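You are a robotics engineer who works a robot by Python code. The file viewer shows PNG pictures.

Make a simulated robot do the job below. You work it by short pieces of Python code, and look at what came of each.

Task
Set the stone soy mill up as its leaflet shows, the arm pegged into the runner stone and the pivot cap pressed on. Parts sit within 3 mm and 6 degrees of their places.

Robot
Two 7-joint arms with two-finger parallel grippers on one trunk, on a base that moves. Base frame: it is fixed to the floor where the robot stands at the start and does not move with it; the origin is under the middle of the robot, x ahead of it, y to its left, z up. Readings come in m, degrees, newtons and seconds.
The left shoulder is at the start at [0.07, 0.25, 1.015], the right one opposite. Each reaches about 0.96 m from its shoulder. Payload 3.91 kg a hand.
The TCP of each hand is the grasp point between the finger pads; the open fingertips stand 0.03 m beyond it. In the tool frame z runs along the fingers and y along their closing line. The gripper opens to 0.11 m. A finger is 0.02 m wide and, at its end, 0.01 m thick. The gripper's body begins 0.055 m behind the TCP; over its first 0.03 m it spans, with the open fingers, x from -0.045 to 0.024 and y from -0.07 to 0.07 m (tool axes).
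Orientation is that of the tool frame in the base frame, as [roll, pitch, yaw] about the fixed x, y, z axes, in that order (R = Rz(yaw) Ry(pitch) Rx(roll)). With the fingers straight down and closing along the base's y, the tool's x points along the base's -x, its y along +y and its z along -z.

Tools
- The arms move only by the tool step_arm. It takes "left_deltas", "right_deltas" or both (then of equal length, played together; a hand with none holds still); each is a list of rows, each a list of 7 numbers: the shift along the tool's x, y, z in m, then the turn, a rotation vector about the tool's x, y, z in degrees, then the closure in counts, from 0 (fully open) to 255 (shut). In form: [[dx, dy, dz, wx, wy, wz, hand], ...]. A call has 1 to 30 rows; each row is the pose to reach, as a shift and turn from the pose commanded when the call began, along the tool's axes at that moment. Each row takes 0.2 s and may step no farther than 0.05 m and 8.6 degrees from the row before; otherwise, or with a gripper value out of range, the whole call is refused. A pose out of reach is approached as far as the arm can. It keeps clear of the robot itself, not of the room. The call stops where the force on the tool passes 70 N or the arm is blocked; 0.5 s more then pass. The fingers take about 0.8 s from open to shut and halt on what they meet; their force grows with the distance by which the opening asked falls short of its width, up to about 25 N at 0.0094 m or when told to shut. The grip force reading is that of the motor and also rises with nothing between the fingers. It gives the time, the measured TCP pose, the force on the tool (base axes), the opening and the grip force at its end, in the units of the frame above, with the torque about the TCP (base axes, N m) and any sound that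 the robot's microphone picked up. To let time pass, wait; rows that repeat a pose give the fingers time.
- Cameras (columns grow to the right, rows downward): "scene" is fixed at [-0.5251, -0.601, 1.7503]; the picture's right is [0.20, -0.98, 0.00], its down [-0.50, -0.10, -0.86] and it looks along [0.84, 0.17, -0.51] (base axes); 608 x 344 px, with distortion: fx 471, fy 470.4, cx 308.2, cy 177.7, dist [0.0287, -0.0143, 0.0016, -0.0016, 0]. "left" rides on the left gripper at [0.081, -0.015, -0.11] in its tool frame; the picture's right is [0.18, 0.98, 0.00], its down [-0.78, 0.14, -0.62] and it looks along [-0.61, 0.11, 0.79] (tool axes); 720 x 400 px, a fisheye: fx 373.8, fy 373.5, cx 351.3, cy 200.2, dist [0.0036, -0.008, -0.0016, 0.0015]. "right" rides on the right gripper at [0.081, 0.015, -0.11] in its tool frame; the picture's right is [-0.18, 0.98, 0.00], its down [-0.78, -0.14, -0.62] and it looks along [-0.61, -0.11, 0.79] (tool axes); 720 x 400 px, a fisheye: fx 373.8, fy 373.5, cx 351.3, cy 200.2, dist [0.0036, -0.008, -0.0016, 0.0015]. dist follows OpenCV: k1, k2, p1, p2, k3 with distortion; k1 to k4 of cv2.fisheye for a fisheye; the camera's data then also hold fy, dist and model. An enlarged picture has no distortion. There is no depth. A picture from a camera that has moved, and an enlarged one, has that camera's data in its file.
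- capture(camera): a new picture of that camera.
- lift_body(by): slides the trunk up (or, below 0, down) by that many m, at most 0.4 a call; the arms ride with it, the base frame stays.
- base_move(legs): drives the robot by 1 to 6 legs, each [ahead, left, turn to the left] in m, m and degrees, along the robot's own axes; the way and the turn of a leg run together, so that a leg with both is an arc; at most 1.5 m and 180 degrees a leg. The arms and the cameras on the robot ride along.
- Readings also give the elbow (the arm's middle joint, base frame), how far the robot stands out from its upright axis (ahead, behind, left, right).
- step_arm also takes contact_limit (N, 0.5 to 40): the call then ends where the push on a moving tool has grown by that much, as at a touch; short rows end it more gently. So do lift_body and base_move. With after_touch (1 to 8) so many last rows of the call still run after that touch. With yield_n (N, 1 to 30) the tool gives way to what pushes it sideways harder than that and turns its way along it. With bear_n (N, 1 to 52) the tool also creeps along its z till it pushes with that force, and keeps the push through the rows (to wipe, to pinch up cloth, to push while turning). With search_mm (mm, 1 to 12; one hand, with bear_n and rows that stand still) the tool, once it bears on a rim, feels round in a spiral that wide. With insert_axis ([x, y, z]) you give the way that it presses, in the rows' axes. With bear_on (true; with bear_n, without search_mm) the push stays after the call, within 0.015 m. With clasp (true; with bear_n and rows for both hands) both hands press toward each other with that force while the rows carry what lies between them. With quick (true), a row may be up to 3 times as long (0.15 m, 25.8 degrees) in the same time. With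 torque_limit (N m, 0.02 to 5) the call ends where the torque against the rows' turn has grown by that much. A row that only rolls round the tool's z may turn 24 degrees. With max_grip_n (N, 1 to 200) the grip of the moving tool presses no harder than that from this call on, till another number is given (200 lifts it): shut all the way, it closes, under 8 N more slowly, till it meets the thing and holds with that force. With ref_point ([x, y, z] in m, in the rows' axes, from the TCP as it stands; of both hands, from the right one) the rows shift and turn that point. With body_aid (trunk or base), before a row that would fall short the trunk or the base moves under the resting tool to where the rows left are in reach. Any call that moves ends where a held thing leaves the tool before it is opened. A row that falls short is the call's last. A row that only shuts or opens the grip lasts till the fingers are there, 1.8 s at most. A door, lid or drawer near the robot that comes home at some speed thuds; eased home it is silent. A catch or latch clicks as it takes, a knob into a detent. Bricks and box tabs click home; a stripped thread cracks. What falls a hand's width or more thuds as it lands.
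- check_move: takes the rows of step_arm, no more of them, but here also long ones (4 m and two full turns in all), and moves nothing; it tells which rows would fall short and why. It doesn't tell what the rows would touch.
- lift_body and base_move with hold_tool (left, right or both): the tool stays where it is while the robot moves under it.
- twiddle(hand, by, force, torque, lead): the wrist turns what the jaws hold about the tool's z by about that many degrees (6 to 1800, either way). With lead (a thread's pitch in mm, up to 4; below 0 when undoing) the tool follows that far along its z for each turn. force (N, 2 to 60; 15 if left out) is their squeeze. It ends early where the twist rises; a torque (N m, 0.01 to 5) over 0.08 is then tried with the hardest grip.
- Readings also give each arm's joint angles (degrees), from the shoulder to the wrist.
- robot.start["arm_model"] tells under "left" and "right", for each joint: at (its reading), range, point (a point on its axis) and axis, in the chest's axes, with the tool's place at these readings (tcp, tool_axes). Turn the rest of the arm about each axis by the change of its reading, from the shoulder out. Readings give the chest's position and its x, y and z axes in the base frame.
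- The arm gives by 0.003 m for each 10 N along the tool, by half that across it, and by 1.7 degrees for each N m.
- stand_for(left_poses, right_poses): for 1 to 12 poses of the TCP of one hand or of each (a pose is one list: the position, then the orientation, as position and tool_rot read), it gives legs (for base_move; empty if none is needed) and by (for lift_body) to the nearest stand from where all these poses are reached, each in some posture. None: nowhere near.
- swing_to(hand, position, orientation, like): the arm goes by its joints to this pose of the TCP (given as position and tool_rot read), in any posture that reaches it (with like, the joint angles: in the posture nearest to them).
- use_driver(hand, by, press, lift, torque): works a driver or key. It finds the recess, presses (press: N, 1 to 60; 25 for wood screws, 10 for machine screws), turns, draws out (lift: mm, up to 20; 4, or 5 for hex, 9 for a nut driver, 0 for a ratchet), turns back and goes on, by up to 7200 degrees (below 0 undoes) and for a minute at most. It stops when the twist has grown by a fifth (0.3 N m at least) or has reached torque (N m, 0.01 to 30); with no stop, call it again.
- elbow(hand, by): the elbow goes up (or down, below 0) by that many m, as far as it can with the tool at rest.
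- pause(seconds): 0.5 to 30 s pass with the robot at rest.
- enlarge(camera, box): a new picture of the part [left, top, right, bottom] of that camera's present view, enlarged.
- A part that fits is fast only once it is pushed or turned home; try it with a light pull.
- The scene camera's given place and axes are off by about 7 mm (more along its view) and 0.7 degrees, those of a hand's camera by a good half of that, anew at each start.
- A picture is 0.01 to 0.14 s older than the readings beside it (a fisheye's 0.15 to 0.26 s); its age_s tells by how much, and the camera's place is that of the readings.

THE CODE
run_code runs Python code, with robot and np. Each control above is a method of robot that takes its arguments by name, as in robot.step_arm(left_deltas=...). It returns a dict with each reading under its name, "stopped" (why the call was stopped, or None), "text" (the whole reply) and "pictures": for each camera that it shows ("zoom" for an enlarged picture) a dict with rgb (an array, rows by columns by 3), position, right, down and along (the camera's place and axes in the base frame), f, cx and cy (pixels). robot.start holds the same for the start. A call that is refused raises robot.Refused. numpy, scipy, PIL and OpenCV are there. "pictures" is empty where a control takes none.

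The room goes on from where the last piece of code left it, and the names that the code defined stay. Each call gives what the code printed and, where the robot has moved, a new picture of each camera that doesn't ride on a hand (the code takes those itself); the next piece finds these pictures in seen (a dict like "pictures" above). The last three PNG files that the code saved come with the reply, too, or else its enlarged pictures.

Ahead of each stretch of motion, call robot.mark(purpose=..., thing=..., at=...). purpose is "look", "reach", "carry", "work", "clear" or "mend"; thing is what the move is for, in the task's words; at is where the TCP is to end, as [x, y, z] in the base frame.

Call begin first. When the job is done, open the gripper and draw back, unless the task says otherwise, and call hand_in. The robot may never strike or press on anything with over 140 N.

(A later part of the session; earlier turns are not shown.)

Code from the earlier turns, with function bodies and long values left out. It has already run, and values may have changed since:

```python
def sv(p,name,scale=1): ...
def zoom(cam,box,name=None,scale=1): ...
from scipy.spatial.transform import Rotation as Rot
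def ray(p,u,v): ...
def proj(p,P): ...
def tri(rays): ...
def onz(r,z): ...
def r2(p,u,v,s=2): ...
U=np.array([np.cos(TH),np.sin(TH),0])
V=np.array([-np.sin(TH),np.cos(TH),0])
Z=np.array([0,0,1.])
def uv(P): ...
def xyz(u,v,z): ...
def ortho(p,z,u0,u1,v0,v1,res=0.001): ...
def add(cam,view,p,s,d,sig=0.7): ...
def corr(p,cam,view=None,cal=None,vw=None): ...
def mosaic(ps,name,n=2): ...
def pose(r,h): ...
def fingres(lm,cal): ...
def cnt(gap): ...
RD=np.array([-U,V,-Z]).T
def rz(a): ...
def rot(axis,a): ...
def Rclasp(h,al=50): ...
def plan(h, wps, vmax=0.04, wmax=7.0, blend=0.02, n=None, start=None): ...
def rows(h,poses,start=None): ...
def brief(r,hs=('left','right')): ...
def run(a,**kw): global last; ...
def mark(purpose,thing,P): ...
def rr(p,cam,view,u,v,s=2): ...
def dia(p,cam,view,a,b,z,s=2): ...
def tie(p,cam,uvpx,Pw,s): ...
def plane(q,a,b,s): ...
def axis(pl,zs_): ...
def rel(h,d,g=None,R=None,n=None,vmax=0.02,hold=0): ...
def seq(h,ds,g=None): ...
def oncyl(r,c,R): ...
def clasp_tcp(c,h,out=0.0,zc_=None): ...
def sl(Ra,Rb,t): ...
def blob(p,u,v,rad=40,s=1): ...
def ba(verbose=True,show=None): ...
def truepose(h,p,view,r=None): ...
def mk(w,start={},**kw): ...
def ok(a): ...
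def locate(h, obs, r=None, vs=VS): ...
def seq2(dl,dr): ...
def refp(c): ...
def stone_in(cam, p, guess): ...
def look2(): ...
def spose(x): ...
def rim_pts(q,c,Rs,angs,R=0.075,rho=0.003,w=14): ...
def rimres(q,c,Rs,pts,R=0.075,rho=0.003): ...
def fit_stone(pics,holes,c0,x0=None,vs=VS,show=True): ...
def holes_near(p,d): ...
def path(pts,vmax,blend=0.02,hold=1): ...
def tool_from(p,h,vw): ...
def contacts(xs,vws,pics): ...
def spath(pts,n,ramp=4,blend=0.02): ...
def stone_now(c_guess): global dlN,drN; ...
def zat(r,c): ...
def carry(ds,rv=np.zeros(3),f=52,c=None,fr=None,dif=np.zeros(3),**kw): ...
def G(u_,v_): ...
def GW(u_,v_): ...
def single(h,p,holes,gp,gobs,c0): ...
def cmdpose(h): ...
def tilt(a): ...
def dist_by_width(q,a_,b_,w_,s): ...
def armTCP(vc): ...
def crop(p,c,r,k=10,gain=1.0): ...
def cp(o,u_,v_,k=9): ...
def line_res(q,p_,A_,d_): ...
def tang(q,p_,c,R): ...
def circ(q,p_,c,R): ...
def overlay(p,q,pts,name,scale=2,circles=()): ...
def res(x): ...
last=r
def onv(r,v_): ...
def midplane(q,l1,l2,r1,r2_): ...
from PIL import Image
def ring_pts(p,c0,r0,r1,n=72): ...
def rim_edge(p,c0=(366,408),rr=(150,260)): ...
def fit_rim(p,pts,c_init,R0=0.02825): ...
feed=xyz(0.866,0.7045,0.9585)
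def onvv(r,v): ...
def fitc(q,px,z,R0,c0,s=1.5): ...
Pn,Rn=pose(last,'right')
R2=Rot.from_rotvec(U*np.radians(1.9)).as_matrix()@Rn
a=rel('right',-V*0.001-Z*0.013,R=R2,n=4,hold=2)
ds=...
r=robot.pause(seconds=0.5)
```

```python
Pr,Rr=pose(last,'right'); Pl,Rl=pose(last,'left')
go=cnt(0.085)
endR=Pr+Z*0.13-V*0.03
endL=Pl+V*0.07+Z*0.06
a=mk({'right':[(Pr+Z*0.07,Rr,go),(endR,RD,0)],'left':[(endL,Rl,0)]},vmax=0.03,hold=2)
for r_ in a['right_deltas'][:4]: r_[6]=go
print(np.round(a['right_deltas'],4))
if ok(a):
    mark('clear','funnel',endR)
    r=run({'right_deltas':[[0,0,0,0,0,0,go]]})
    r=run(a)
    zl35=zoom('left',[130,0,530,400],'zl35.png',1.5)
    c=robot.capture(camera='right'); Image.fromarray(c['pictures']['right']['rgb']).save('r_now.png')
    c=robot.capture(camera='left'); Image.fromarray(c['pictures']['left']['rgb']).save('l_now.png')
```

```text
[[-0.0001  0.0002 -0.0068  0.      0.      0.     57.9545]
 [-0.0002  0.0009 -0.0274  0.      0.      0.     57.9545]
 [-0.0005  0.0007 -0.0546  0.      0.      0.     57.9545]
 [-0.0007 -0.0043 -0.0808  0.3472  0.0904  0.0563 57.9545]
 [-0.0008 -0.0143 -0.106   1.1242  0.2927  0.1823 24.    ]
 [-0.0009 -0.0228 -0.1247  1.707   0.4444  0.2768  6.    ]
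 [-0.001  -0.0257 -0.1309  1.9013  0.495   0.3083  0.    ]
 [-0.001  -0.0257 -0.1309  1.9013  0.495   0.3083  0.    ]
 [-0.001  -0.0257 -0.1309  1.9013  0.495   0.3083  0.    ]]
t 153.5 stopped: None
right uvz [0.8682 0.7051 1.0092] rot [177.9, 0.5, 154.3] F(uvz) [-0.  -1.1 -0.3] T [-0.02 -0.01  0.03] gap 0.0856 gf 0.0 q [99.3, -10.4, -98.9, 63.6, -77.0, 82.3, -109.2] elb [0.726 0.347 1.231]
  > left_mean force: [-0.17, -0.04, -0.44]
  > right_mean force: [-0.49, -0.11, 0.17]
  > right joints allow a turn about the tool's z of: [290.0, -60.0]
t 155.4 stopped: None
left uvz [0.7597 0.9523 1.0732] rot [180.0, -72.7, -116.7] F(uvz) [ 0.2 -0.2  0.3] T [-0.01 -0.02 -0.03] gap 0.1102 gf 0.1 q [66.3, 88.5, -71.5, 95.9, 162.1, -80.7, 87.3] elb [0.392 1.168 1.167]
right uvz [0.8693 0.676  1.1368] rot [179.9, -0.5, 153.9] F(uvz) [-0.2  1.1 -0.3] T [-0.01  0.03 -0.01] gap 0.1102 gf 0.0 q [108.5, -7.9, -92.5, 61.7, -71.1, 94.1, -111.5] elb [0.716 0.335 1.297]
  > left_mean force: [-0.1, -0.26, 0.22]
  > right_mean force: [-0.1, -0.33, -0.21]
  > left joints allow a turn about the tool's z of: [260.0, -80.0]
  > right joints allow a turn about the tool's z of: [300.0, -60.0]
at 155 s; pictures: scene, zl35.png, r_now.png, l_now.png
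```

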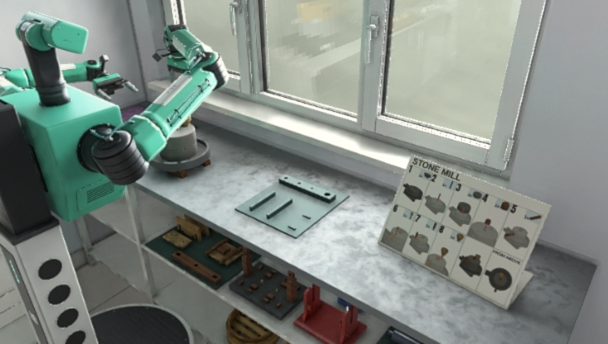

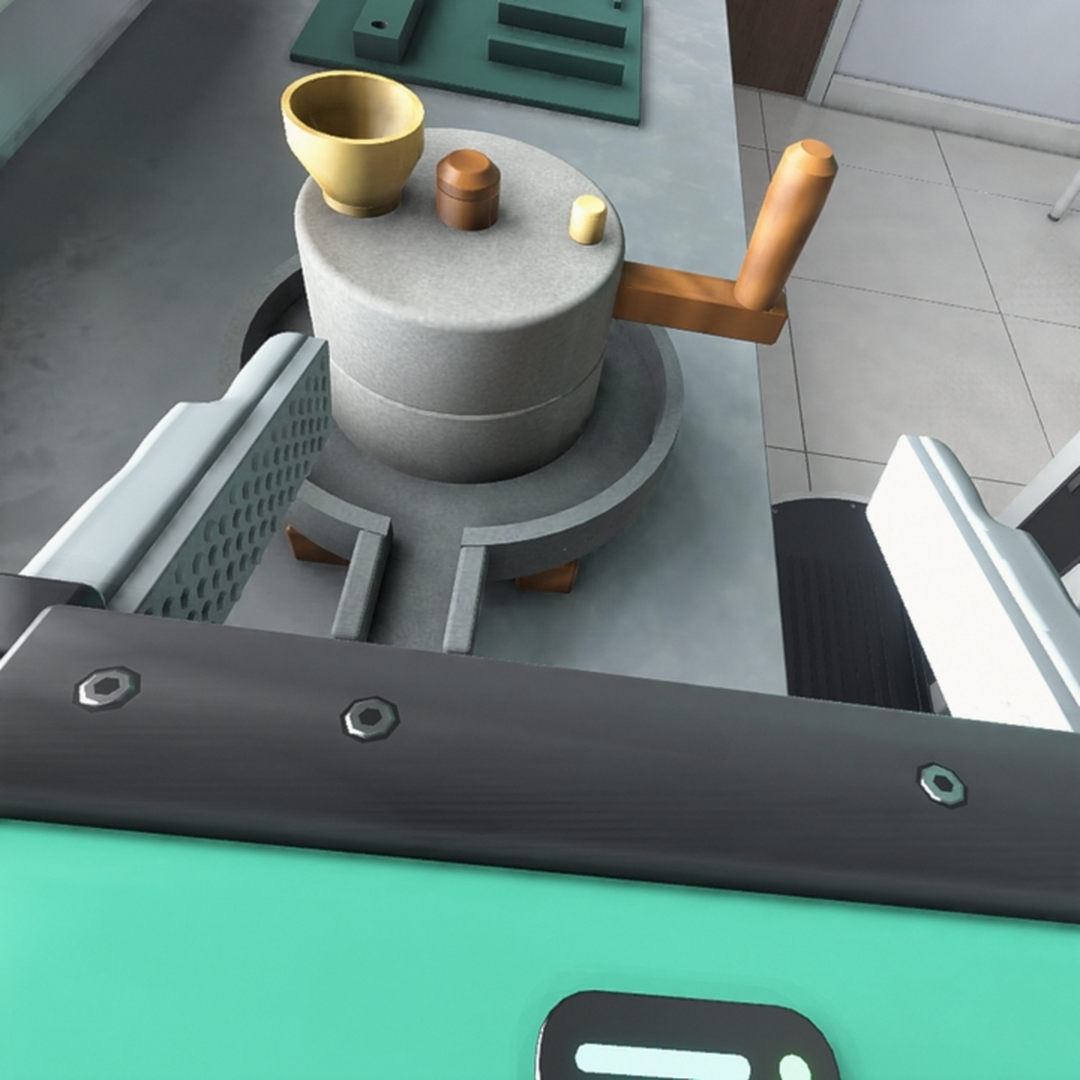

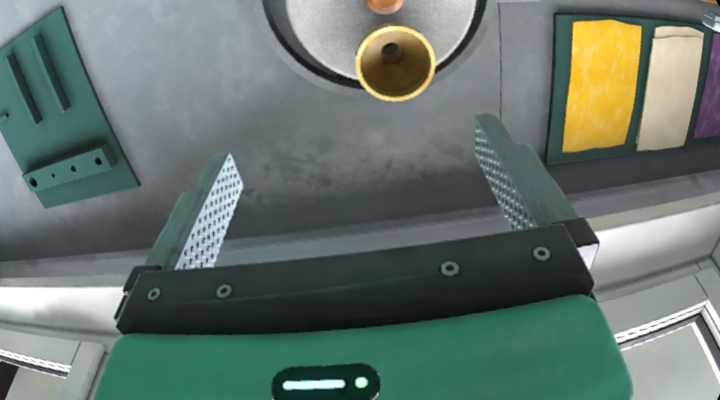

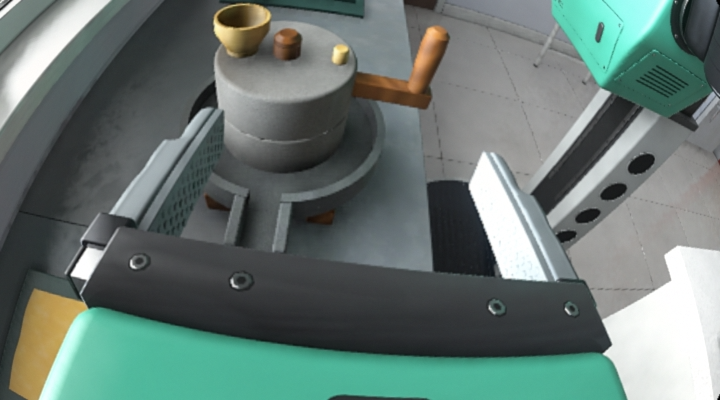

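```python
zl36=zoom('left',[200,0,370,130],'zl36.png',1.5)
zl37=zoom('left',[320,10,460,130],'zl37.png',1.5)
zs38=zoom('scene',[375,150,545,315],'zs38.png',1.5)
zr38=zoom('right',[340,0,450,110])
```

```text
at 155 s; pictures: zl36.png, zl37.png, zs38.png
```

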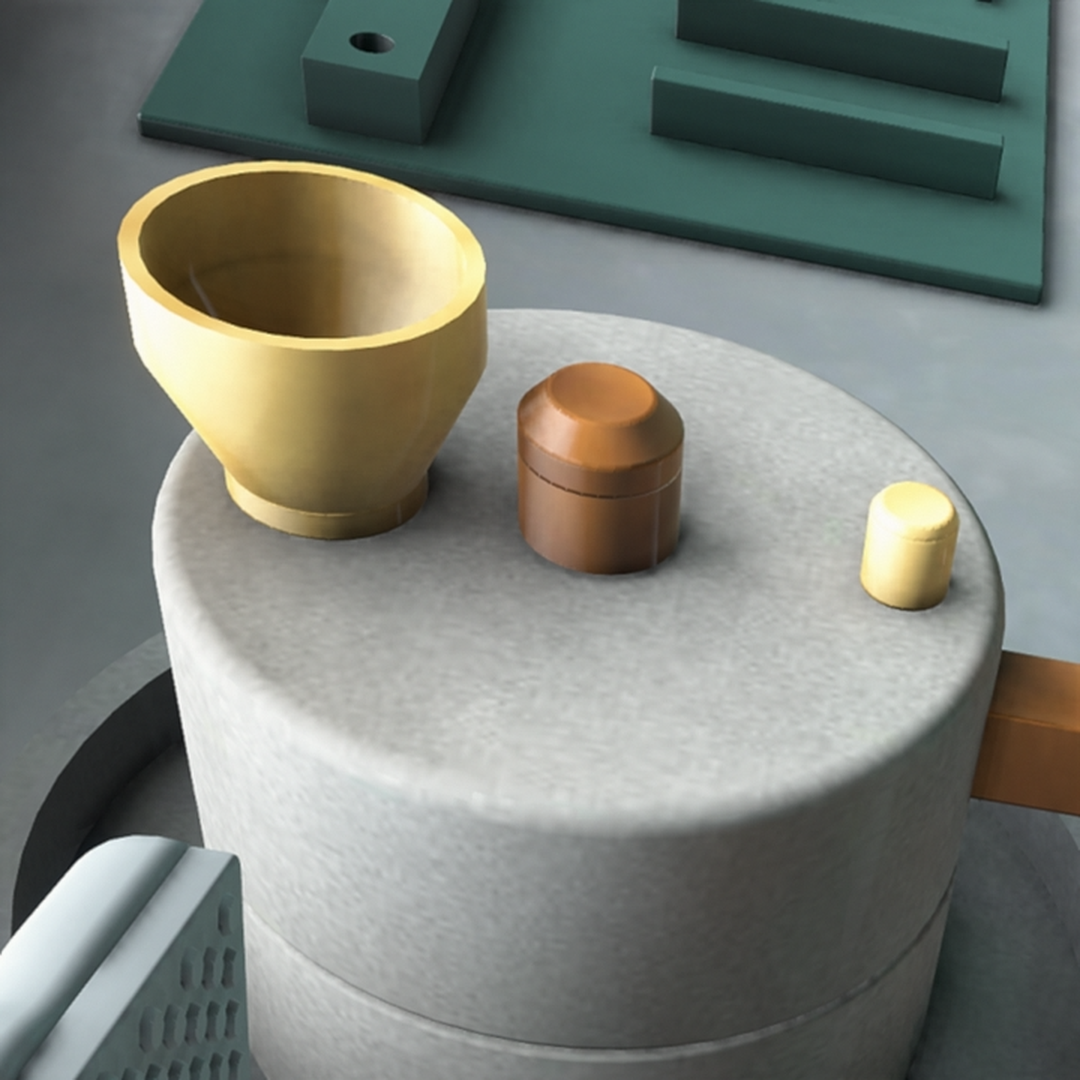

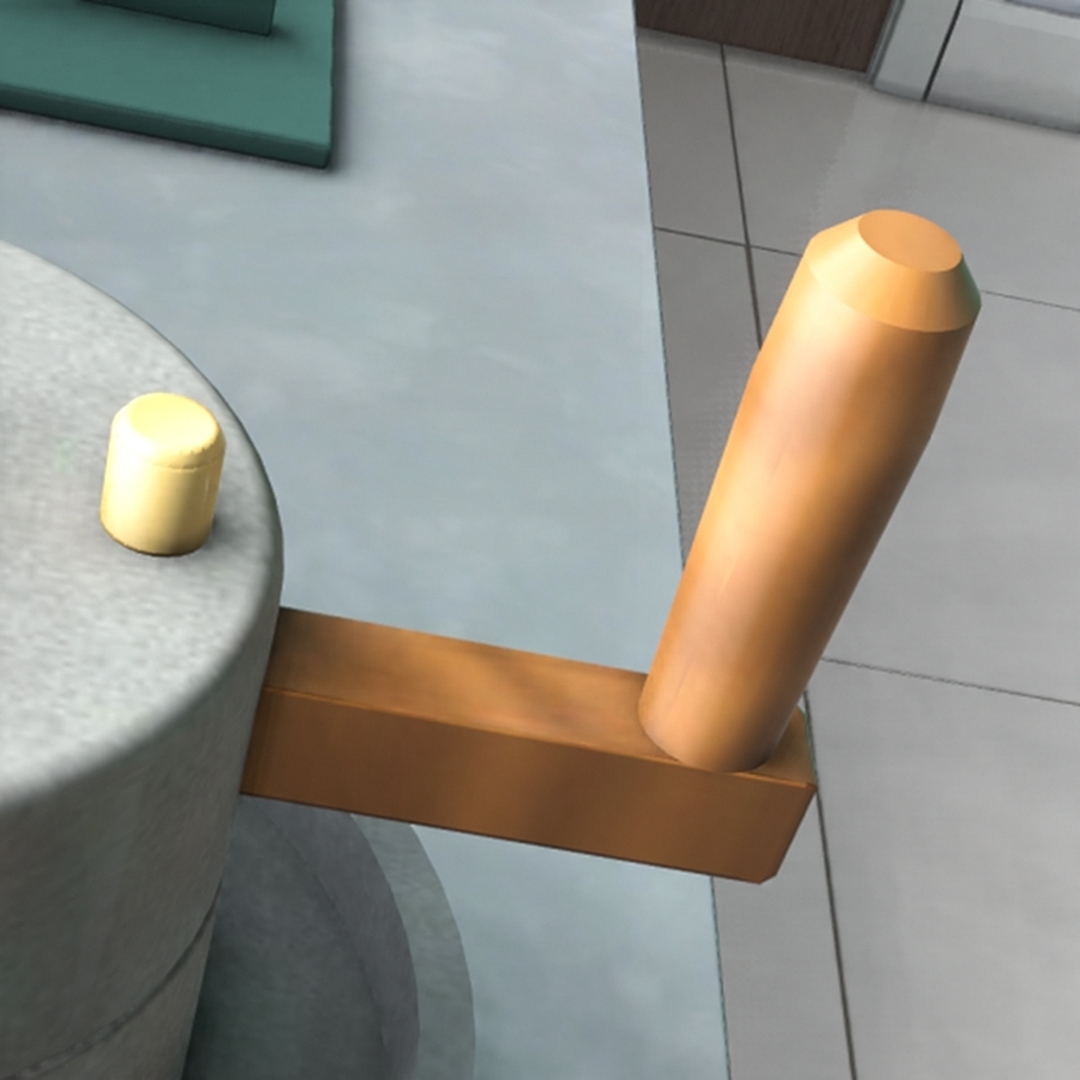

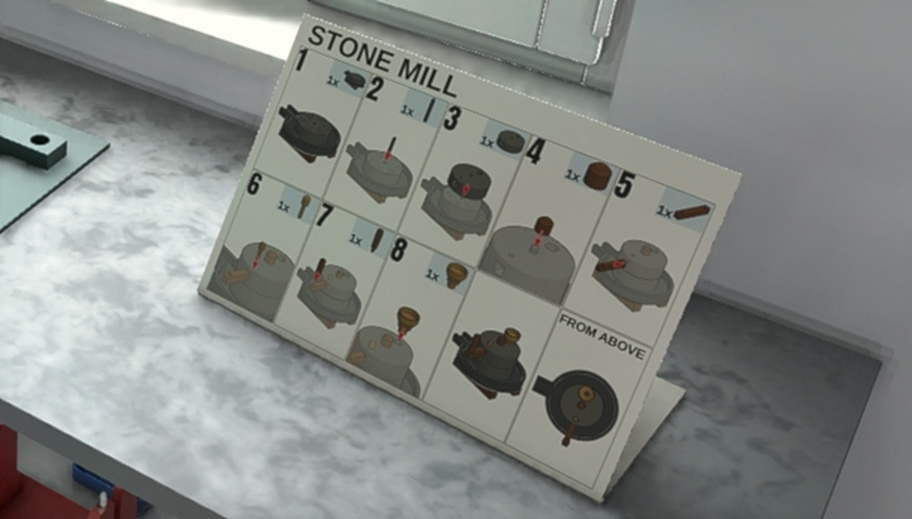

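```python
ql,e=tie(zl36,'left',(327,489),feed,1.5); print(e)
rimc=onvv(r2(ql,302,253,1.5),0.7045); d=uv(rimc)-uv(feed); print('funnel',d,np.degrees(np.arctan2(d[0],d[2])))
q7=corr(zl37,'left'); q7['position']=q7['position']+e
b=onvv(r2(q7,711,722,1.5),0.7055); t=onvv(r2(q7,910,241,1.5),0.7055); d=uv(t)-uv(b); print('handle',uv(b),uv(t),np.degrees(np.arctan2(d[0],d[2])))
a0=onvv(r2(q7,262,688,1.5),0.7165); a1=onvv(r2(q7,812,785,1.5),0.7165); d=uv(a1)-uv(a0); print('arm slope',np.degrees(np.arctan2(d[2],-d[0])))
sv(zr38,'zr38.png',1.5)
qr=corr(zr38,'right')
g=np.asarray(zr38['rgb']); print(g.shape)
```

```text
[-0.0012 -0.0006  0.0012]
funnel [0.0002 0.     0.0411] 0.3065357714827908
handle [0.6759 0.7055 0.9436] [0.6744 0.7055 1.0193] -1.0763711427775746
arm slope -0.3765750118328854
(720, 720, 3)
at 155 s; pictures: zr38.png
```

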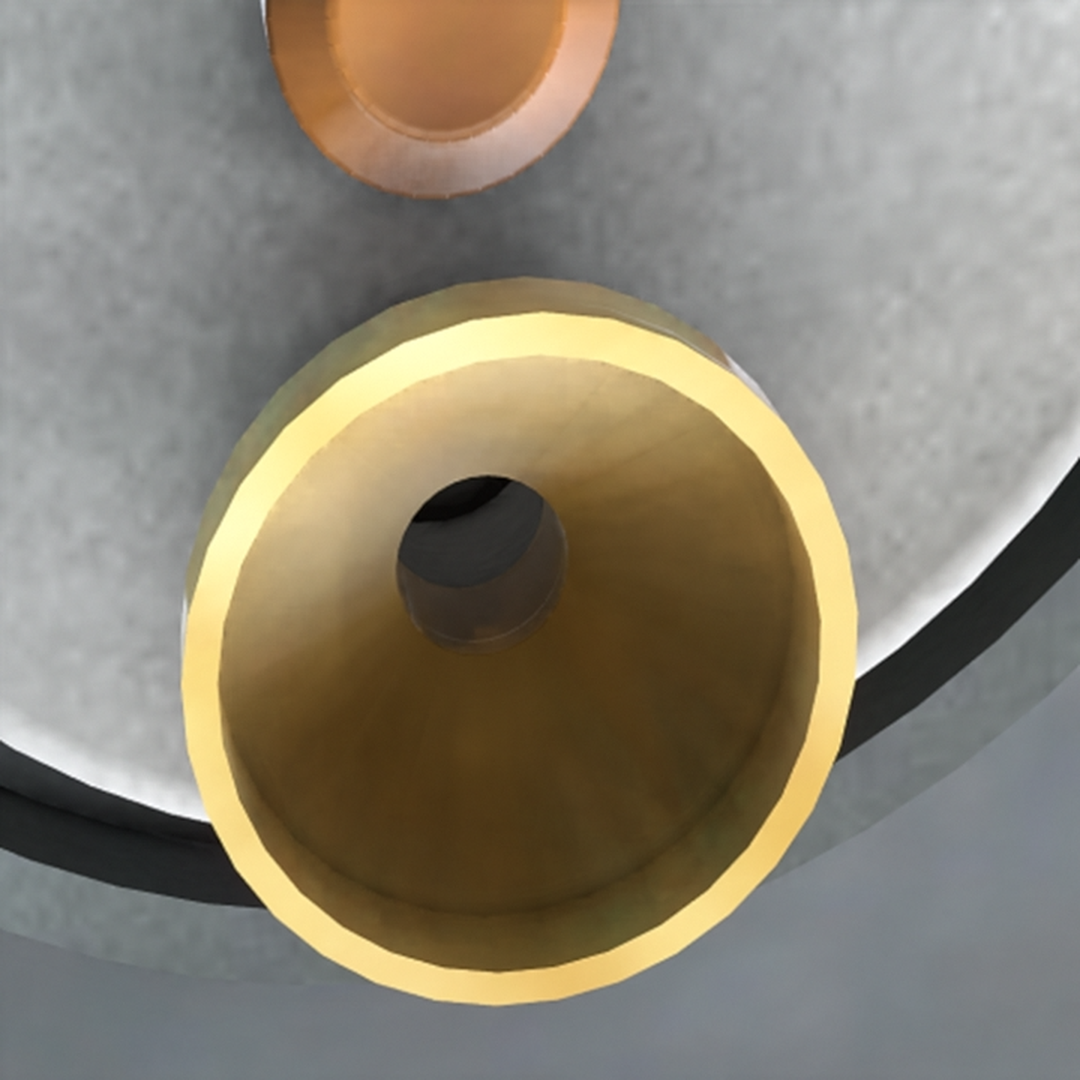

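Request:
hand_in()

```text
Handed in.
```

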